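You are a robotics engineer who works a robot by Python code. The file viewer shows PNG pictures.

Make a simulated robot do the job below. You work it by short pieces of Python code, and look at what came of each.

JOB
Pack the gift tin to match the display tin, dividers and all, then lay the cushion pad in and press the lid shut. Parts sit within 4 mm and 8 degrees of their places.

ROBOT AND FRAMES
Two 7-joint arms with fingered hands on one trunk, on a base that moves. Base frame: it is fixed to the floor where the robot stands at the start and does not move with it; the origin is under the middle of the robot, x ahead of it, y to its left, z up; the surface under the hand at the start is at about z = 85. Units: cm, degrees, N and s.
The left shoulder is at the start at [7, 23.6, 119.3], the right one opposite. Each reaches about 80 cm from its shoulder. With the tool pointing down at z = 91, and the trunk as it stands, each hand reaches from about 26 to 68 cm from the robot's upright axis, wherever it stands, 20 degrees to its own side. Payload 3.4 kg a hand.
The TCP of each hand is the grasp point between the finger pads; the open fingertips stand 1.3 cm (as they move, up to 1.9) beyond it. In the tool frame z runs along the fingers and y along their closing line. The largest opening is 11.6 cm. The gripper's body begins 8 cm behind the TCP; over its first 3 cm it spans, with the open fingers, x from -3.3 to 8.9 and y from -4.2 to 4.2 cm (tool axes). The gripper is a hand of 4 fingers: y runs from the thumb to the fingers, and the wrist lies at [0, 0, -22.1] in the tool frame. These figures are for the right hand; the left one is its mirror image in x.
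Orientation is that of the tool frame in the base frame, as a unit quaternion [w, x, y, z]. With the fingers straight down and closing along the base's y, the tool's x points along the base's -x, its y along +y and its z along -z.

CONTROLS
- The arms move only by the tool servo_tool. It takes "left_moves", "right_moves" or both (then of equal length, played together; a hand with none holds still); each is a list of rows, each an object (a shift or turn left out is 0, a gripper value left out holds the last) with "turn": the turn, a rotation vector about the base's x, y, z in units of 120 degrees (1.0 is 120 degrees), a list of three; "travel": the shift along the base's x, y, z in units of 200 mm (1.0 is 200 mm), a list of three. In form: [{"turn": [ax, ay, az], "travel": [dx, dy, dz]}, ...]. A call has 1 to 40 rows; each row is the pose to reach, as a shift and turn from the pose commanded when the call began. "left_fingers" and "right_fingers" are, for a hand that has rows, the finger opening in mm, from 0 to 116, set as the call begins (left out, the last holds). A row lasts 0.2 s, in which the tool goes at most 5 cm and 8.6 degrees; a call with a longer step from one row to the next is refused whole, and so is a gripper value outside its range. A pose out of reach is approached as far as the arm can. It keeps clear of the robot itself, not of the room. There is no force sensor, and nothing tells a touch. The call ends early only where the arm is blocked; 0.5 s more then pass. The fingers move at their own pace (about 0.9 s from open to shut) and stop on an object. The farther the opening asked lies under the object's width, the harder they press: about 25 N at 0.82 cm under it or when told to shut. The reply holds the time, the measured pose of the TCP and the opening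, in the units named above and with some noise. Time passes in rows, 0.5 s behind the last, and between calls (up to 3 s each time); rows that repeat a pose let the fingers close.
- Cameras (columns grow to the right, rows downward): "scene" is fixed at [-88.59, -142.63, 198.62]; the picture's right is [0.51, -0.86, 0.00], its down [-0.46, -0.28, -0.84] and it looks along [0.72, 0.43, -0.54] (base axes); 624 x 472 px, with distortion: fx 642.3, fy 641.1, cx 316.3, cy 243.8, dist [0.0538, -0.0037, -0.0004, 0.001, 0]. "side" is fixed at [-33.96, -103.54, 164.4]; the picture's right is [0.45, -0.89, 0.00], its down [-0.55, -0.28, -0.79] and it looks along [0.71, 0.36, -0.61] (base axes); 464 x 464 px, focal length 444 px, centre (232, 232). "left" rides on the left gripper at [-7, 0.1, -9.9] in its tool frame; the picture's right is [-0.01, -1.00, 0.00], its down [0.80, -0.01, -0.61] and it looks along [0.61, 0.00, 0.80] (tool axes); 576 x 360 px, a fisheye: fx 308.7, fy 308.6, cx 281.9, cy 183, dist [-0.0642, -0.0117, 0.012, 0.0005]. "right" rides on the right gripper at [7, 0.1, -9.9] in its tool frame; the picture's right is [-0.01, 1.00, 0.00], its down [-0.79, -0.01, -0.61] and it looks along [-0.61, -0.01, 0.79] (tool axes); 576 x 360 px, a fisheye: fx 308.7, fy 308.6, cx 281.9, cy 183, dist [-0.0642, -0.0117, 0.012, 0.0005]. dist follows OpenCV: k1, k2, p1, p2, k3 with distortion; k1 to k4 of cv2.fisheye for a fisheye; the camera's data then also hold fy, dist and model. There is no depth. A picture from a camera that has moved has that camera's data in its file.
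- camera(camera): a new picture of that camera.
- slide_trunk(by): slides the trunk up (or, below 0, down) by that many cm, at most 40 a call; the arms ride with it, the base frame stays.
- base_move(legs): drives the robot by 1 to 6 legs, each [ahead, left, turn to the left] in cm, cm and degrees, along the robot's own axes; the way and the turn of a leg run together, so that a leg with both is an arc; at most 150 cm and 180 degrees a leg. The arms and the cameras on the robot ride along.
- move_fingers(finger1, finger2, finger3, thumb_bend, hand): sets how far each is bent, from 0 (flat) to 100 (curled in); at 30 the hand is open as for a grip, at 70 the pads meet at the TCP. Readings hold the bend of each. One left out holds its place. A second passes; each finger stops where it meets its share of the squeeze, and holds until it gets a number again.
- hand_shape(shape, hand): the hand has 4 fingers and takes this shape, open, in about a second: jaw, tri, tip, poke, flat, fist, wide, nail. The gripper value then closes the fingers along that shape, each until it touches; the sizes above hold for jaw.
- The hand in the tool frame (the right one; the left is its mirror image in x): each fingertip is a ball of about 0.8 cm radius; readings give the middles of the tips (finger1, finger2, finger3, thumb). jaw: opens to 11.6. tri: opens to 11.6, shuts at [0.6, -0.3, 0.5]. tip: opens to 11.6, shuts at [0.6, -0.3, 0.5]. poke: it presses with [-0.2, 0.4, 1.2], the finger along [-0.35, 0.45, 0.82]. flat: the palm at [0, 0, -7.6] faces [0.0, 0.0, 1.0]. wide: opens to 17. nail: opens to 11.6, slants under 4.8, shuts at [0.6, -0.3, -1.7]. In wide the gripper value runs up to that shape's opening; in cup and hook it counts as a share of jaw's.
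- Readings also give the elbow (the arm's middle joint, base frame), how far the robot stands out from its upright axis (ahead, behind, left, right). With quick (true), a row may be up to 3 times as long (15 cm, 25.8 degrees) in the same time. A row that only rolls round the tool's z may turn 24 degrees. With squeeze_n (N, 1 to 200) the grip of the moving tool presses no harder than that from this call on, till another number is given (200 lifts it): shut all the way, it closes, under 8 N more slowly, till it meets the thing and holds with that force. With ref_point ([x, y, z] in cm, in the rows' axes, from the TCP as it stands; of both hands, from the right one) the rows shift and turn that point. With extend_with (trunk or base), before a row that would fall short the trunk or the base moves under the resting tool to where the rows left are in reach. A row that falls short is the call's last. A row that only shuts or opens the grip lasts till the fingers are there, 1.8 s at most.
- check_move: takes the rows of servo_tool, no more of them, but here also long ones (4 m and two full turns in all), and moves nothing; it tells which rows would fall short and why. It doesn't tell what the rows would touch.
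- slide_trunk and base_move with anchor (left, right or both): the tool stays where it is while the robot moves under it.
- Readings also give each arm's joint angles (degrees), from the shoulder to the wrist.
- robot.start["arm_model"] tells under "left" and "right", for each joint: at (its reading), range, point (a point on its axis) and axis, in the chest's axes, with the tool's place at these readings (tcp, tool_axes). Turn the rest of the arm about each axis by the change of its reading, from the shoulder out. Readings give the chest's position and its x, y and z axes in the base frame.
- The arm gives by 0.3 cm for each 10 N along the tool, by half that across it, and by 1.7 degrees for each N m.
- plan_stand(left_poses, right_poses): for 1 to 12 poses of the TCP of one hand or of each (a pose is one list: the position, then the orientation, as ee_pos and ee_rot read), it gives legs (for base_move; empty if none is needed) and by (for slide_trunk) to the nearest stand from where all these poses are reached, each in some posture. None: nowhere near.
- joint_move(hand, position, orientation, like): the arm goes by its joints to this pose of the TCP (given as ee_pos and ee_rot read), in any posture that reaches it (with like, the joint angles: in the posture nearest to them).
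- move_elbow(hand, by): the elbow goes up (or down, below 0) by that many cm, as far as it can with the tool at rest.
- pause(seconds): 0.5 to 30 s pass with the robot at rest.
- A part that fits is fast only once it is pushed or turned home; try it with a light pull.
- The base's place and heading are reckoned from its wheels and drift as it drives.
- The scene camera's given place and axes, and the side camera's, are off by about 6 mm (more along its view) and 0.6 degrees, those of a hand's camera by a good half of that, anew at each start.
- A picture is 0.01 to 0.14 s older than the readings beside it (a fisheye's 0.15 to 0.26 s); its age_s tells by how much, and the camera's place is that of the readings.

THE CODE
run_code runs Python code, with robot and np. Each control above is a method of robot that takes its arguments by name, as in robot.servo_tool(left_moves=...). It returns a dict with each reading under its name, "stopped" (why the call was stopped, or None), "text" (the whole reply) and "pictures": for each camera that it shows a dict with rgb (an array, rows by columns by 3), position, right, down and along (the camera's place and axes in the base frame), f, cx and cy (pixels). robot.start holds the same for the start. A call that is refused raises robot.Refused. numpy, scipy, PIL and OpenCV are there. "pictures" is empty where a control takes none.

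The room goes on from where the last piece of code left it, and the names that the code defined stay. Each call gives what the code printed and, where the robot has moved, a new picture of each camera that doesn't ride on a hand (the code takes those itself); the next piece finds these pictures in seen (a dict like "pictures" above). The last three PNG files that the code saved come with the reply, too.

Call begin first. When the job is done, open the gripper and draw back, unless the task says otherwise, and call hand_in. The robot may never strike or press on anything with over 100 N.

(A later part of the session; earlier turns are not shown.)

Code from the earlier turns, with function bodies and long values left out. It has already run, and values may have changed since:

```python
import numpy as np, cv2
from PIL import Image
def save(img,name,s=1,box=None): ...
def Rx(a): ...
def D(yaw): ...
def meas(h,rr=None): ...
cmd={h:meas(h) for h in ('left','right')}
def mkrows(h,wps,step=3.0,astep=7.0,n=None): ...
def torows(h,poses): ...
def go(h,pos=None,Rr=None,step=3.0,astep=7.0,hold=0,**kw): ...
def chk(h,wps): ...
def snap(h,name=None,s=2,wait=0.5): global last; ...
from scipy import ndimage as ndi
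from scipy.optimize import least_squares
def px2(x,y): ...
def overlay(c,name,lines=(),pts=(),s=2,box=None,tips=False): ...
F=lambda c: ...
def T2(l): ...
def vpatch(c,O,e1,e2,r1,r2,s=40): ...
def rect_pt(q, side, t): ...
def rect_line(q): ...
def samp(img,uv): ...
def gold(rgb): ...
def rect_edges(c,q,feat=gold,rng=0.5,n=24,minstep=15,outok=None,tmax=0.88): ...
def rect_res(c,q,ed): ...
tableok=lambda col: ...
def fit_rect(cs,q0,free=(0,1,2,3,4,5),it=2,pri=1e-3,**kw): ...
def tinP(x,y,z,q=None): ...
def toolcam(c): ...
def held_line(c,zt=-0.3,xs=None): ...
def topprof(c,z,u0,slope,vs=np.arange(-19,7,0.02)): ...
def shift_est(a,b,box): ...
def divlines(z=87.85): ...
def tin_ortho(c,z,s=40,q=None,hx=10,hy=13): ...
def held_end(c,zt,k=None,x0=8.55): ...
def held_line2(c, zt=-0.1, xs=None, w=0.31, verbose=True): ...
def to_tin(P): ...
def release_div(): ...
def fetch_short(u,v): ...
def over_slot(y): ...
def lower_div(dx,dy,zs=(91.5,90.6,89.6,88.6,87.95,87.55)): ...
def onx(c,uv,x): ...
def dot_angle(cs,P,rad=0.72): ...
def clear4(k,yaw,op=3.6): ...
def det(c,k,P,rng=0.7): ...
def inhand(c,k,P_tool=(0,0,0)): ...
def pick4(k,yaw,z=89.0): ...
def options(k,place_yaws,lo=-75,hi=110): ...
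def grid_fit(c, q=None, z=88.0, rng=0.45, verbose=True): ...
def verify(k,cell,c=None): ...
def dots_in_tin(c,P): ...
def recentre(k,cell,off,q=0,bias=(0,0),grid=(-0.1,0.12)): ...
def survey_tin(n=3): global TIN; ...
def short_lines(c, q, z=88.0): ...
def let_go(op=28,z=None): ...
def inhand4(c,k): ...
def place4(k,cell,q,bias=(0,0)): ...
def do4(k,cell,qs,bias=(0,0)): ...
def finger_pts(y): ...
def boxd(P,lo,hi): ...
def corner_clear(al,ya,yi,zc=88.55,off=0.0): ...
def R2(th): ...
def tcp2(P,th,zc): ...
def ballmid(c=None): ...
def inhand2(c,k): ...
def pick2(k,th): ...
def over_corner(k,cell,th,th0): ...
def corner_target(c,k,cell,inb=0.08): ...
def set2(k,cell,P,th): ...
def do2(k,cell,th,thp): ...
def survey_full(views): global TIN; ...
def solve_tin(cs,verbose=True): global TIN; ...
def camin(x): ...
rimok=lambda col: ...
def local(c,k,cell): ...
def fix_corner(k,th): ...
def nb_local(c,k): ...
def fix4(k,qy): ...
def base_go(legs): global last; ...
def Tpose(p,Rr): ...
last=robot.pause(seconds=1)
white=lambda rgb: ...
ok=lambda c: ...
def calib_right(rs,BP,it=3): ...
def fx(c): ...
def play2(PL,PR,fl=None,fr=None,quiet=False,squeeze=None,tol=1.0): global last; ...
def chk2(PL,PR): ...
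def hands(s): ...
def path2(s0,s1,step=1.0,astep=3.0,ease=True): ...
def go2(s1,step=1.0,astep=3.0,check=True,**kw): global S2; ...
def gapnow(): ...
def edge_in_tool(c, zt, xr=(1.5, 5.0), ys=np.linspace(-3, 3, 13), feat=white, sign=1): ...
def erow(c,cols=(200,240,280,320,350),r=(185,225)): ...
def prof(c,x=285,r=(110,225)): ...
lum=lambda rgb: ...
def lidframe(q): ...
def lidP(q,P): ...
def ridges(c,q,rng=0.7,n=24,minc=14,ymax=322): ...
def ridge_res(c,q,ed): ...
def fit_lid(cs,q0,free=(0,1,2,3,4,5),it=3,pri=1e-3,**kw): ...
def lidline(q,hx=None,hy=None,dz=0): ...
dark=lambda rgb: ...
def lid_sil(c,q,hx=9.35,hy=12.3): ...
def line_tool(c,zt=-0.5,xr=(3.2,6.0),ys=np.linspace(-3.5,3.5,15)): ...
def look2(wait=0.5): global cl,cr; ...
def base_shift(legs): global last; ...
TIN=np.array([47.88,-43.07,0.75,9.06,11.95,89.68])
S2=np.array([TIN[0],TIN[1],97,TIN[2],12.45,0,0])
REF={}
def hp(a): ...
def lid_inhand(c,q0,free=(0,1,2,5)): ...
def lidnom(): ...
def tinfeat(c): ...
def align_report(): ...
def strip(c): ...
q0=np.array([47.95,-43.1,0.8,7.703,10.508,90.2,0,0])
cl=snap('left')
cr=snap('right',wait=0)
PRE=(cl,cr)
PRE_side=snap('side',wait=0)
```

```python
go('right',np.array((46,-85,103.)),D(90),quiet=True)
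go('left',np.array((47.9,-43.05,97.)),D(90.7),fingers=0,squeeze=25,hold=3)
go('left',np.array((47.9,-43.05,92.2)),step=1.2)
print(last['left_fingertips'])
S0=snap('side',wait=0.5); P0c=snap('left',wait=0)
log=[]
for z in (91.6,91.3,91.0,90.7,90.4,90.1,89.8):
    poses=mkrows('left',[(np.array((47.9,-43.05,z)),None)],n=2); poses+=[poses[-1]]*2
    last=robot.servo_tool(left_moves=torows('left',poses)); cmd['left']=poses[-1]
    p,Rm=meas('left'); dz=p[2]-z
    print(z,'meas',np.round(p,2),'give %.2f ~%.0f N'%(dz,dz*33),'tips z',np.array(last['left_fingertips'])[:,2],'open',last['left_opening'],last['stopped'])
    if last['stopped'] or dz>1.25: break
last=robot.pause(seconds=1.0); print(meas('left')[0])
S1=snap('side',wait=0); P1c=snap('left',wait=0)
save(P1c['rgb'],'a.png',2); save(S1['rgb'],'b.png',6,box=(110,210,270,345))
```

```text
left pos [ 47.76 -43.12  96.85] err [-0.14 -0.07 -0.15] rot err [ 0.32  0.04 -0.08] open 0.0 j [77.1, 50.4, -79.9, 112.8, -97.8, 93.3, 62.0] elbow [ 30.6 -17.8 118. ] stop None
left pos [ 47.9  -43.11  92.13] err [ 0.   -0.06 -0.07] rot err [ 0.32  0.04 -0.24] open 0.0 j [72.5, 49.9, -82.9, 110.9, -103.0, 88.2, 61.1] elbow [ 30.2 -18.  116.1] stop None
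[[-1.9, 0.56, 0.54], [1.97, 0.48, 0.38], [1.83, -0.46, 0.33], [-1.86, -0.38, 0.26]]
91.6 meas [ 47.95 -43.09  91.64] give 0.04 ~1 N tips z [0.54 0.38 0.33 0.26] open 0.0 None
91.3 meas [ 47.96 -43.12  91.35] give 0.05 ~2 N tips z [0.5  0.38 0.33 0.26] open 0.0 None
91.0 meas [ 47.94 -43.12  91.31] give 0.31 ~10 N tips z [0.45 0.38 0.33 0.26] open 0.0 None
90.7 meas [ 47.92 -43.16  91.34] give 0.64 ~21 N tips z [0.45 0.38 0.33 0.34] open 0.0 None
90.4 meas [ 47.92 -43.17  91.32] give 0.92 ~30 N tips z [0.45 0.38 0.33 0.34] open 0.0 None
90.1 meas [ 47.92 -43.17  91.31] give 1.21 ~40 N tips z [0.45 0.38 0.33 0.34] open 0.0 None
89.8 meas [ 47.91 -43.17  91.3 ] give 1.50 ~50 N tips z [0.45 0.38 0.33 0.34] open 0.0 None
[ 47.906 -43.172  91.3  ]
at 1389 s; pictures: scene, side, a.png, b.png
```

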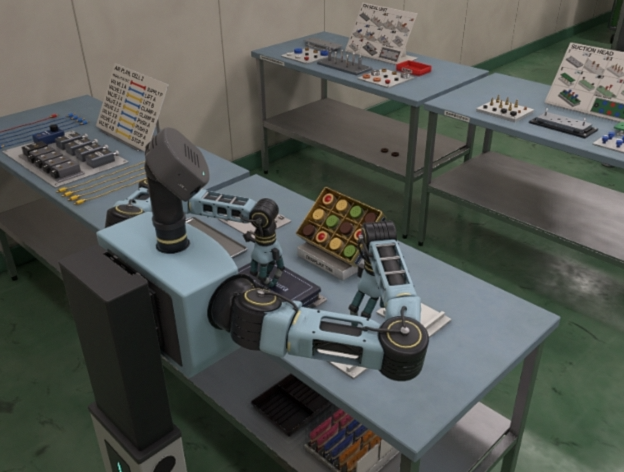

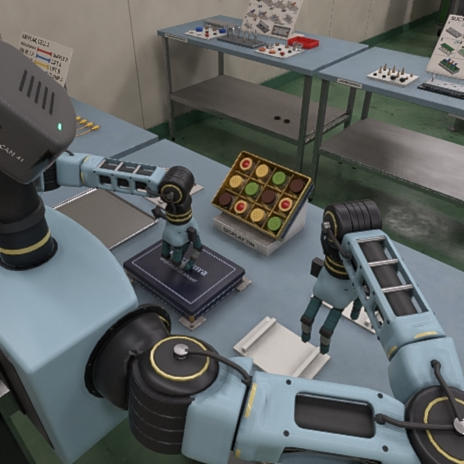

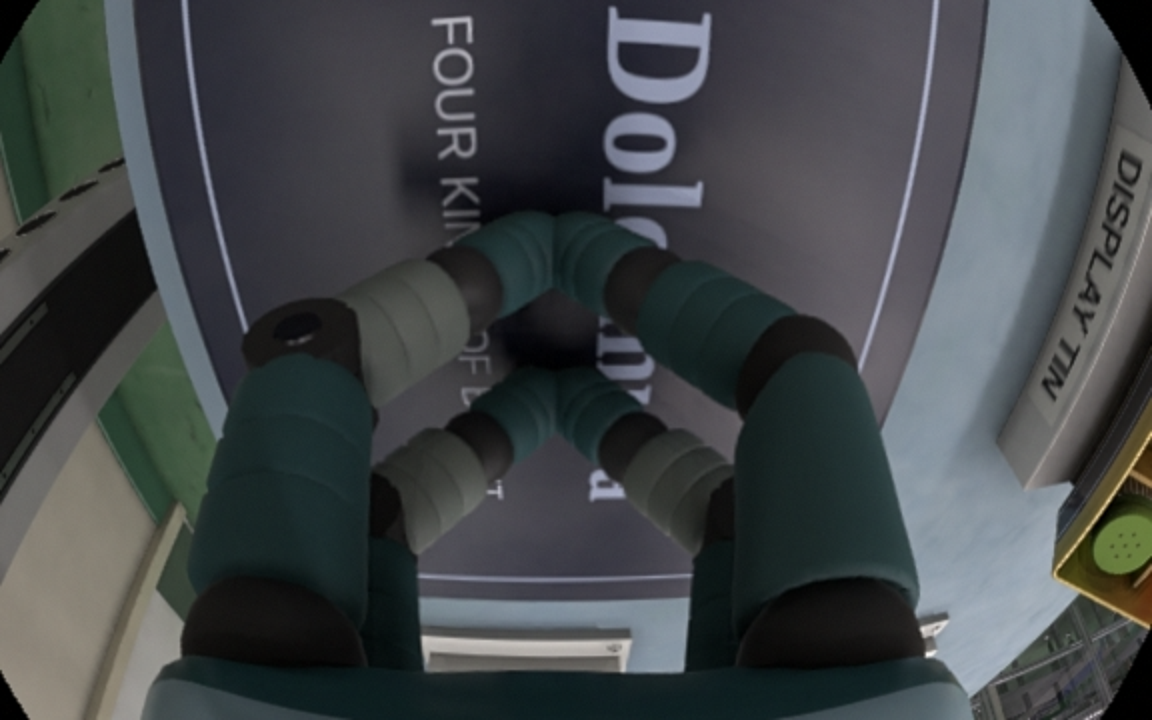

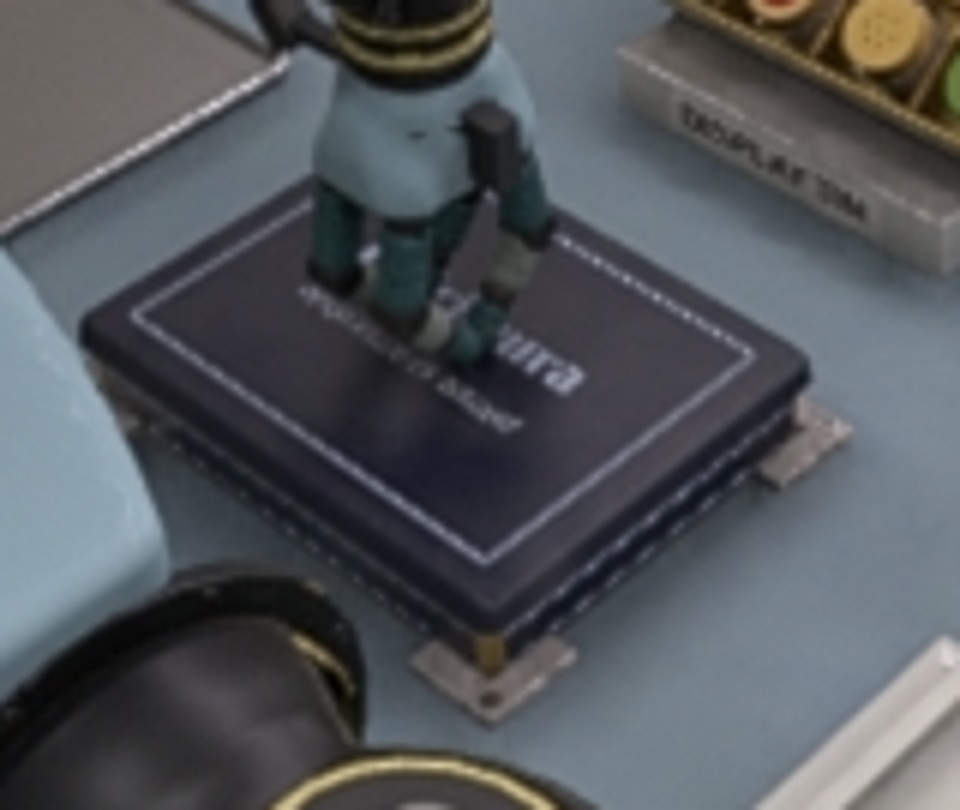

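```python
go('left',np.array((47.9,-43.05,92.2)),step=0.6,quiet=True)
S2c=snap('side',wait=0.7); P2c=snap('left',wait=0)
for nm,box in (('near corner',(175,285,210,310)),('right corner',(220,258,246,278)),('left corner',(126,252,150,272)),('bracket',(178,316,210,332))):
    print(nm,shift_est(S0['rgb'],S1['rgb'],box) if False else '',end='')
    def sh(a,b):
        A=cv2.cvtColor(a['rgb'],cv2.COLOR_RGB2GRAY).astype(np.float32); B=cv2.cvtColor(b['rgb'],cv2.COLOR_RGB2GRAY).astype(np.float32)
        Y,X=np.mgrid[box[1]:box[3],box[0]:box[2]]; A=ndi.gaussian_filter(A,0.8); B=ndi.gaussian_filter(B,0.8); a_=A[Y,X]; a_=(a_-a_.mean())/a_.std()
        def r(d):
            b_=ndi.map_coordinates(B,[Y+d[1],X+d[0]],order=3); return ((b_-b_.mean())/b_.std()-a_).ravel()
        return np.round(least_squares(r,[0.01,0.01],diff_step=None,method='lm',x_scale=0.1,jac=lambda d:np.stack([(r(d+e)-r(d-e))/0.1 for e in np.eye(2)*0.05],1)).x,2)
    print(sh(S0,S1),sh(S0,S2c))
go('left',np.array((47.9,-43.05,98)),step=2,fingers=84,quiet=True)
S2=np.array([TIN[0]+0.11,TIN[1]-0.08,96,0.62,13.0,0,0])
L,Rr_=hands(S2); play2(mkrows('left',[L],n=10),mkrows('right',[Rr_],n=10))
cl=snap('left'); cr=snap('right',wait=0); POST=(cl,cr)
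for c in POST: print(fit_lid([fx(c)],q0,free=(0,1,2,5,6,7),pri=0.01))
for a,b in zip(PRE,POST):
    for c in (a,b): print(c['hand'],[int(v) for v in c['rgb'][122:184,265:305,2].astype(float).mean(1)])
```

```text
near corner [0.07 0.05] [ 0.03 -0.  ]
right corner [0.08 0.04] [ 0.02 -0.01]
left corner [-2.44  1.46] [-0.01  0.01]
bracket [ 0.04 -0.05] [ 0.04 -0.  ]
left pos [ 47.83 -27.37  96.5 ] err [0.01 0.08 0.02] rot err [ 0.16  0.02 -0.  ] open 8.33 j [73.3, 73.4, -76.8, 110.6, -95.8, 89.1, 37.3] elbow [ 21.5 -11.8 119.7] stop None
right pos [ 48.15 -59.07  96.78] err [-0.12 -0.04  0.08] rot err [-0.6   0.16 -0.  ] open 8.37 j [76.2, 12.4, -79.9, 90.5, -103.5, 97.5, 75.5] elbow [ 38.  -87.6 115.6] stop None
(array([ 47.828, -43.088,   0.721,   7.703,  10.508,  90.12 ,  -0.179,   0.122]), [[19, 23, 19, 9]], 0.001)
(array([ 47.969, -42.874,   0.626,   7.703,  10.508,  90.162,   0.765,  -0.078]), [[20, 5, 19, 22]], 0.001)
left [55, 53, 52, 51, 42, 28, 23, 47, 47, 27, 23, 25, 26, 27, 26, 26, 27, 35, 59, 53, 38, 30, 30, 30, 30, 30, 30, 30, 31, 32, 33, 35, 38, 41, 45, 49, 53, 58, 61, 62, 63, 64, 65, 67, 67, 67, 68, 68, 68, 68, 68, 68, 67, 65, 79, 140, 146, 105, 75, 67, 68, 68]
left [51, 49, 48, 47, 41, 30, 21, 38, 39, 24, 22, 23, 23, 24, 24, 25, 25, 26, 26, 27, 28, 28, 28, 28, 28, 28, 28, 28, 28, 29, 30, 31, 34, 38, 41, 45, 49, 54, 57, 58, 59, 60, 61, 62, 63, 63, 63, 63, 63, 63, 63, 63, 62, 61, 69, 113, 138, 130, 83, 63, 63, 64]
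right [64, 59, 49, 41, 50, 59, 50, 37, 32, 32, 32, 33, 33, 33, 37, 50, 67, 73, 59, 44, 40, 41, 41, 41, 40, 40, 41, 42, 44, 48, 52, 54, 55, 57, 57, 57, 56, 56, 56, 57, 57, 57, 57, 57, 57, 57, 56, 56, 56, 55, 55, 57, 75, 114, 140, 119, 80, 58, 53, 53, 54, 54]
right [77, 74, 67, 54, 46, 66, 86, 74, 49, 40, 40, 41, 42, 41, 42, 53, 83, 101, 82, 57, 50, 51, 51, 51, 51, 51, 51, 51, 54, 58, 63, 66, 68, 70, 71, 70, 68, 68, 69, 69, 70, 70, 71, 70, 70, 70, 70, 70, 69, 69, 67, 67, 81, 127, 165, 155, 116, 79, 66, 65, 66, 67]
at 1395 s; pictures: scene, side
```

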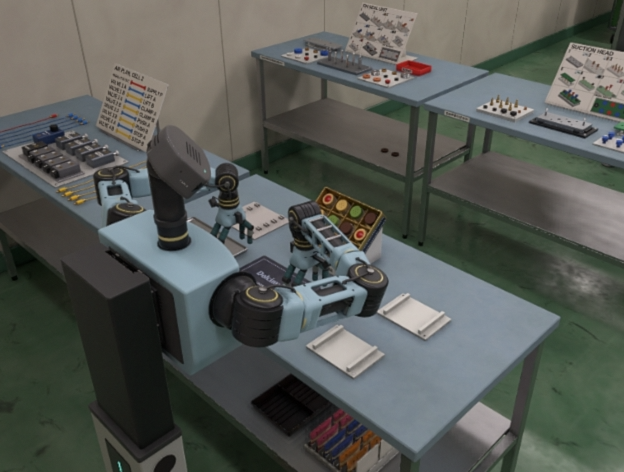

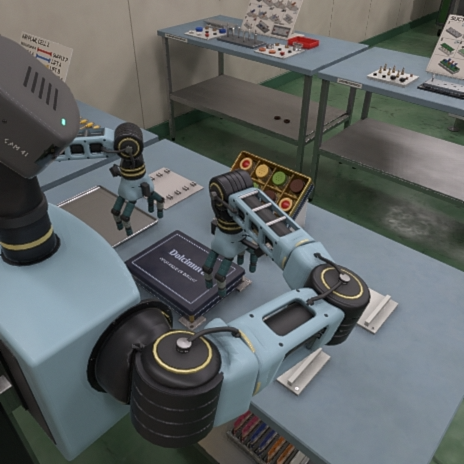

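```python
LC=[47.93,-43.07]
go2([LC[0],LC[1],89.2,0.68,13.0,0,0],step=1.2,quiet=True)
print(look2())
go2([LC[0],LC[1],89.2,0.68,12.6,0,0],step=0.2,check=False,quiet=True); print(look2())
go2([LC[0],LC[1],89.2,0.68,12.15,0,0],step=0.08,check=False,quiet=True); print(look2())
A=(cl,cr); SA=snap('side',wait=0)
go2([LC[0],LC[1],89.7,0.68,12.15,0,0],step=0.08,check=False); print(look2(0.7))
B=(cl,cr); SB=snap('side',wait=0)
for nm,box in (('lid near corner',(175,285,210,305)),('tin corner',(186,314,197,322)),('bracket',(178,323,210,333))): print(nm,shift_est(SA,SB,box))
print(strip(A[0]),strip(A[1]),strip(cl),strip(cr))
Image.fromarray(np.vstack([np.asarray(Image.fromarray(c['rgb'][135:260,110:450]).resize((1020,375),Image.BICUBIC)) for c in (A[0],B[0])])).point(lambda v:min(255,int(v*1.8))).save('a.png')
Image.fromarray(np.vstack([np.asarray(Image.fromarray(c['rgb'][135:260,110:450]).resize((1020,375),Image.BICUBIC)) for c in (A[1],B[1])])).point(lambda v:min(255,int(v*1.8))).save('b.png')
```

```text
((5.182, 0.2), (5.141, -0.32))
((4.733, 0.25), (4.775, -0.24))
((4.414, 0.11), (4.279, -0.15))
left pos [ 47.77 -28.13  90.11] err [ 0.01  0.1  -0.07] rot err [ 0.34 -0.12 -0.06] open 8.38 j [66.6, 70.8, -80.1, 108.5, -101.6, 80.9, 38.6] elbow [ 22.1 -12.3 117.5] stop None
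right pos [ 48.21 -58.12  90.34] err [-0.01 -0.02 -0.06] rot err [-0.6   0.16 -0.06] open 8.36 j [71.1, 10.3, -84.8, 86.0, -108.7, 90.8, 74.2] elbow [ 37.5 -86.1 113.4] stop None
((3.923, -0.03), (3.726, -0.14))
lid near corner [-0.26 -0.5 ]
tin corner [ 0.05 -0.14]
bracket [-0.06  0.01]
[1.0, 1.0, 1.0] [0.2, 0.0, 0.0] [1.0, 0.7, 1.7] [0.0, 0.0, 0.0]
at 1406 s; pictures: scene, side, a.png, b.png
```

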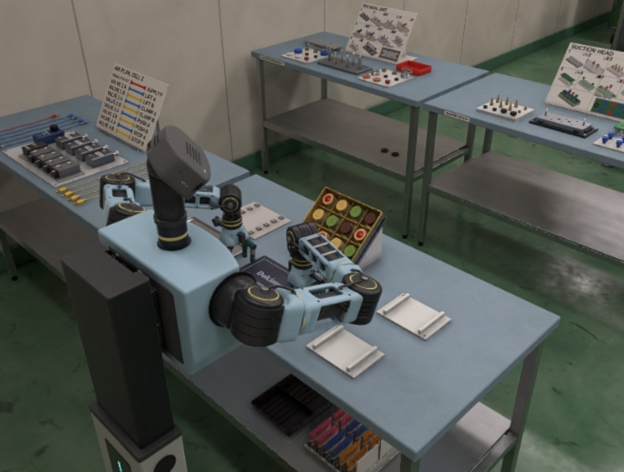

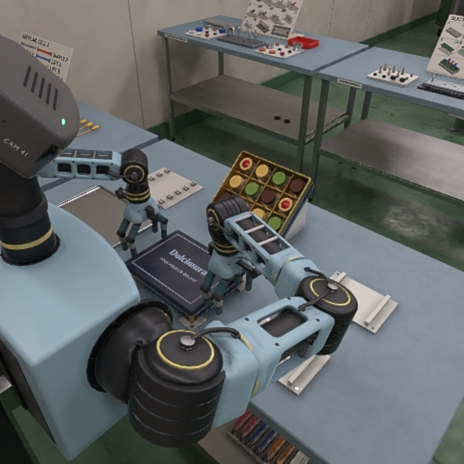

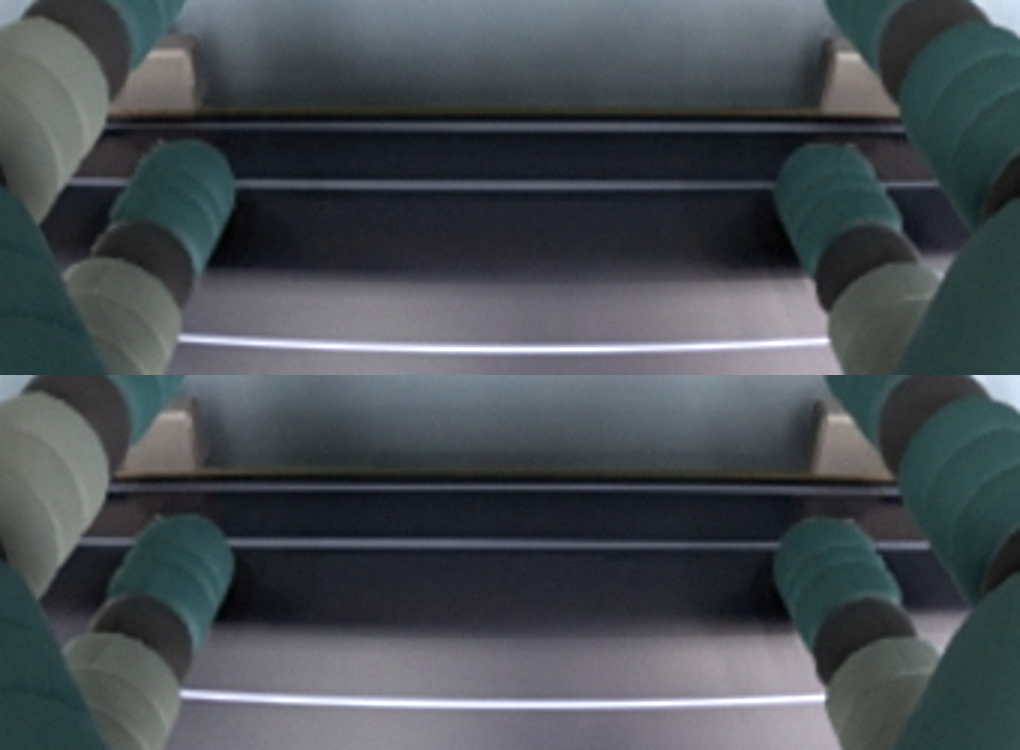

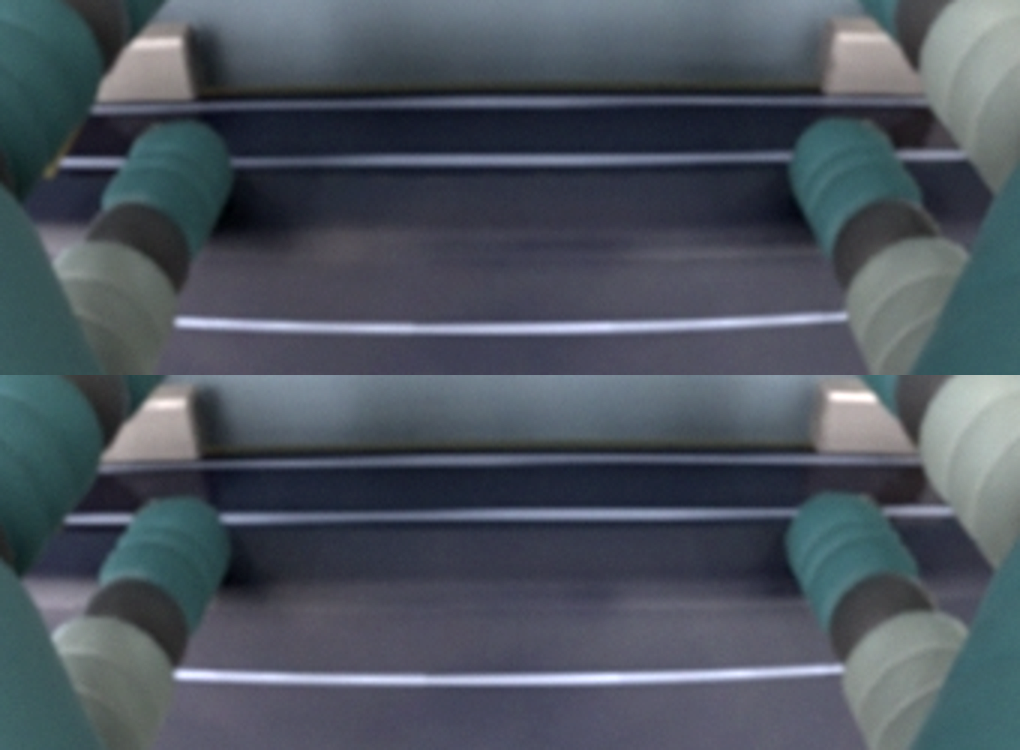

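```python
go2([LC[0],LC[1],89.5,0.68,12.15,0,0],step=0.08,check=False,quiet=True)
go2([LC[0],LC[1],89.5,0.68,13.0,0,0],step=0.15,check=False,quiet=True)
go2([LC[0],LC[1],97,0.68,13.0,0,0],step=2,check=False,quiet=True)
go('right',np.array((46,-85,103.)),D(90),quiet=True)
go('left',np.array((47.9,-43.05,97.)),D(90.7),fingers=0,squeeze=25,hold=3,quiet=True)
go('left',np.array((47.9,-43.05,92.2)),step=1.2,quiet=True)
S3=snap('side',wait=0.7)
for z in (91.4,90.9,90.4,90.0):
    poses=mkrows('left',[(np.array((47.9,-43.05,z)),None)],n=3); poses+=[poses[-1]]*2
    last=robot.servo_tool(left_moves=torows('left',poses)); cmd['left']=poses[-1]
    p,Rm=meas('left'); dz=p[2]-z; print(z,np.round(p,2),'~%.0f N'%(dz*33),last['stopped'])
    if last['stopped'] or dz>1.25: break
last=robot.pause(seconds=0.7)
go('left',np.array((47.9,-43.05,92.2)),step=0.6,quiet=True)
S4=snap('side',wait=0.7)
for nm,box in (('near corner',(175,285,210,310)),('right corner',(220,258,246,278)),('left corner',(126,252,150,272)),('tin corner',(186,314,197,322))): print(nm,shift_est(S2c,S3,box),shift_est(S2c,S4,box))
go('left',np.array((47.9,-43.05,101.)),step=2,fingers=116,quiet=True)
fin=[]
for p,Rr in [((48,-38,102),D(90)),((51,-43,103),D(45)),((52,-43.4,103),D(0)),((48,-25,97),Rx(-35)*D(90))]:
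    t=chk('left',[(np.array(p,float),Rr)])
    if not t.startswith('every'): print(t[:200]); continue
    if p[1]==-25: go('left',np.array((48,-27,103.)),D(90),quiet=True)
    go('left',np.array(p,float),Rr,quiet=True); fin.append(snap('left'))
print(fit_lid([fx(c) for c in fin],q0,free=(0,1,2,5,6,7),pri=0.01))
save(fin[2]['rgb'],'a.png',2); save(fin[-1]['rgb'],'b.png',2)
```

```text
91.4 [ 47.99 -43.1   91.49] ~3 N None
90.9 [ 47.92 -43.26  91.32] ~14 N None
90.4 [ 47.9  -43.27  91.3 ] ~30 N None
90.0 [ 47.89 -43.26  91.29] ~43 N None
near corner [0.06 0.02] [0.09 0.01]
right corner [0.06 0.1 ] [0.07 0.08]
left corner [ 0.38 -0.09] [ 0.35 -0.07]
tin corner [ 0.07 -0.11] [ 0.09 -0.08]
(array([ 47.934, -43.018,   0.635,   7.703,  10.508,  90.165,  -0.1  ,   0.063]), [[24, 24, 24, 24], [16, 15, 23, 24], [24, 24, 24, 24], [24, 24, 24, 17]], 0.03)
at 1439 s; pictures: scene, side, a.png, b.png
```

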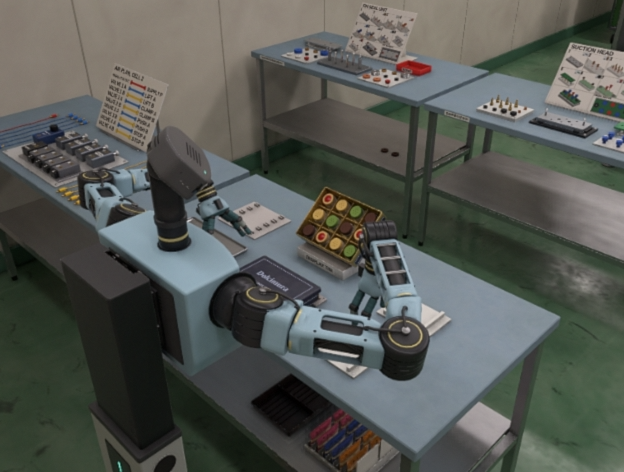

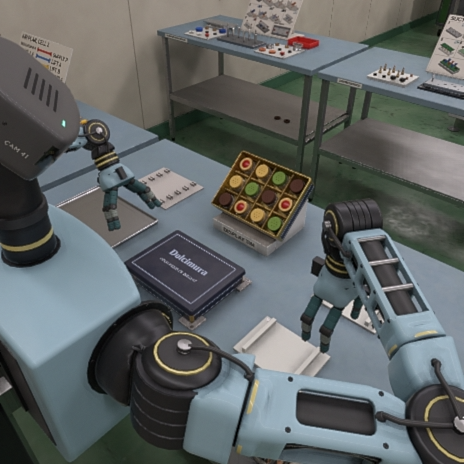

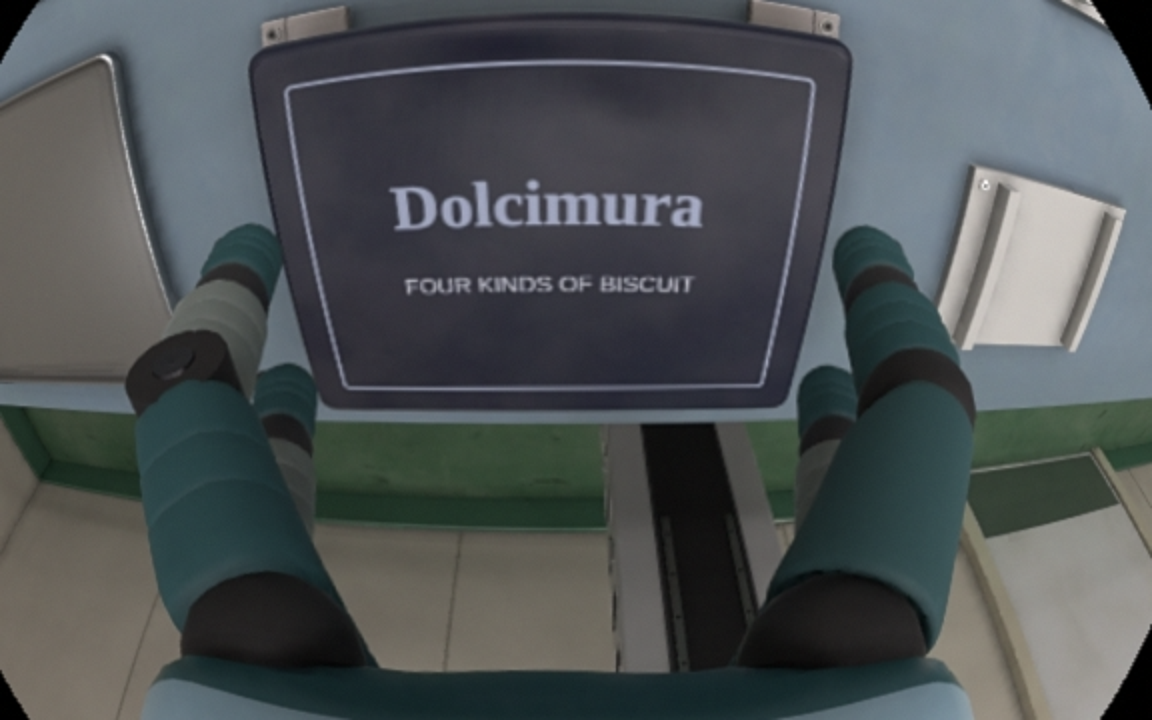

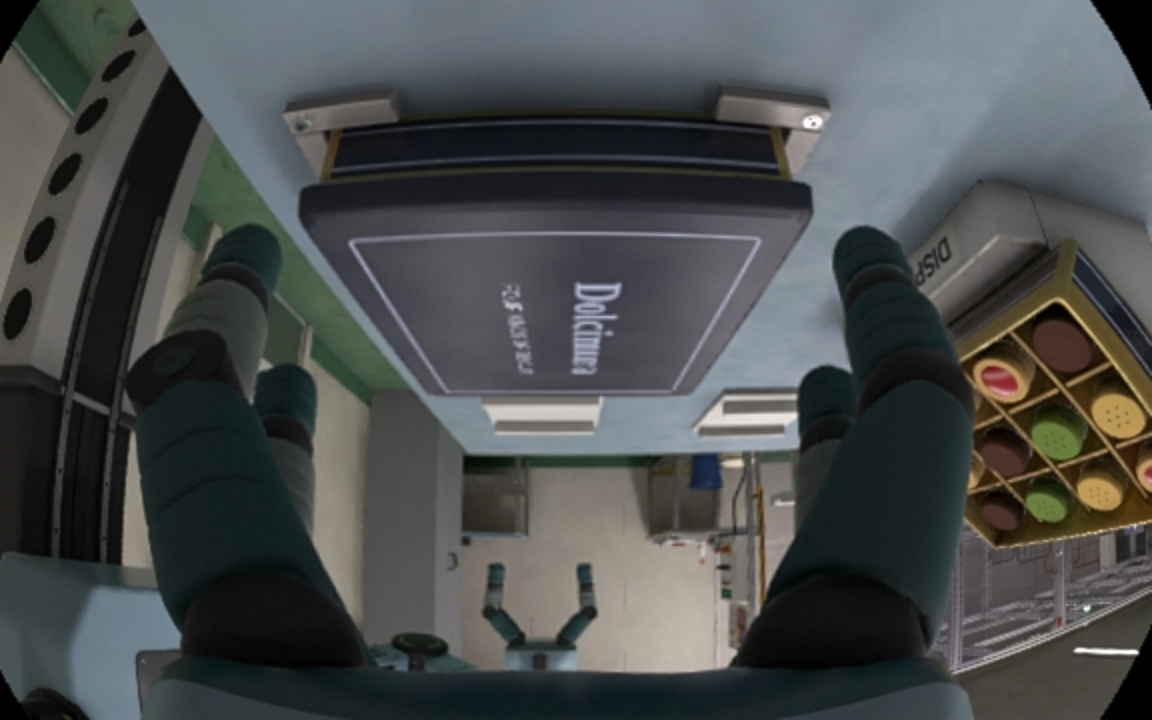

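```python
go('left',np.array((44,-20,107.)),D(90),fingers=116)
go('right',np.array((44,-95,107.)),D(90),fingers=116)
last=robot.pause(seconds=1.5)
S5=snap('side','a.png',wait=0)
```

```text
left pos [ 44.02 -20.1  107.06] err [ 0.02 -0.1   0.06] rot err [ 0.27 -0.21  0.21] open 11.59 j [74.5, 86.2, -60.6, 111.6, -86.2, 103.1, 25.7] elbow [ 16.   -9.9 122. ] stop None
right pos [ 43.96 -95.06 107.  ] err [-0.04 -0.06  0.  ] rot err [-0.36  0.28 -0.27] open 11.56 j [76.7, 79.3, -61.9, 117.6, -85.3, 104.7, 38.6] elbow [  19.1 -111.   121.2] stop None
at 1444 s; pictures: scene, side, a.png
```

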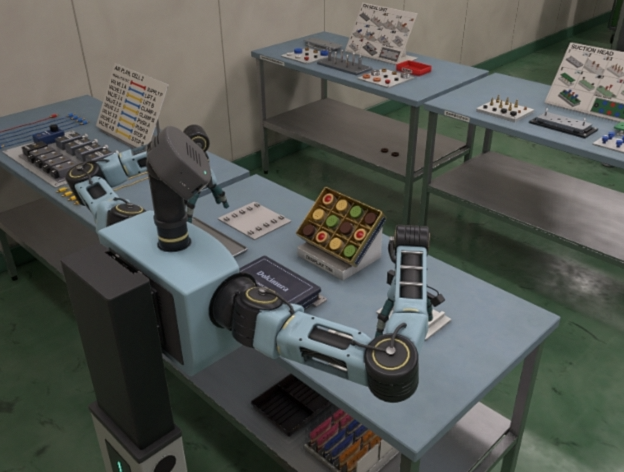

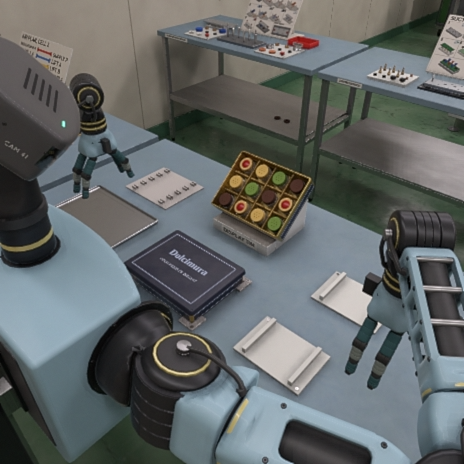

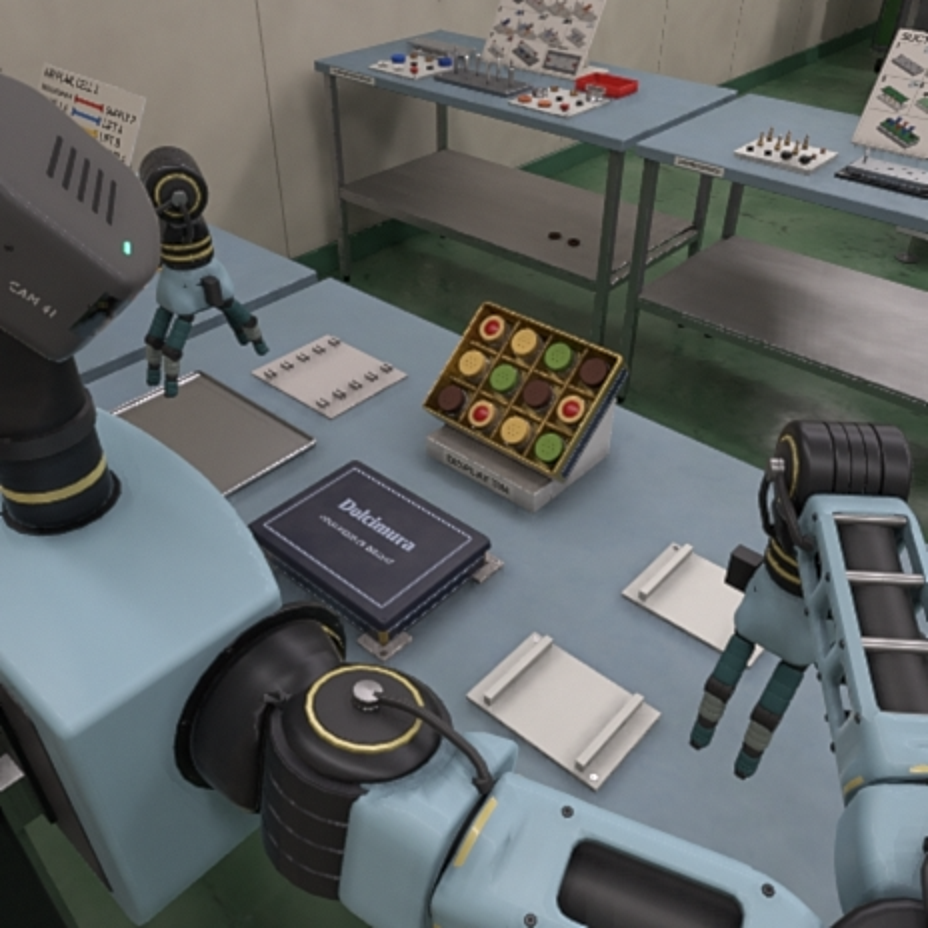

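Request:
hand_in()

```text
Handed in.
```

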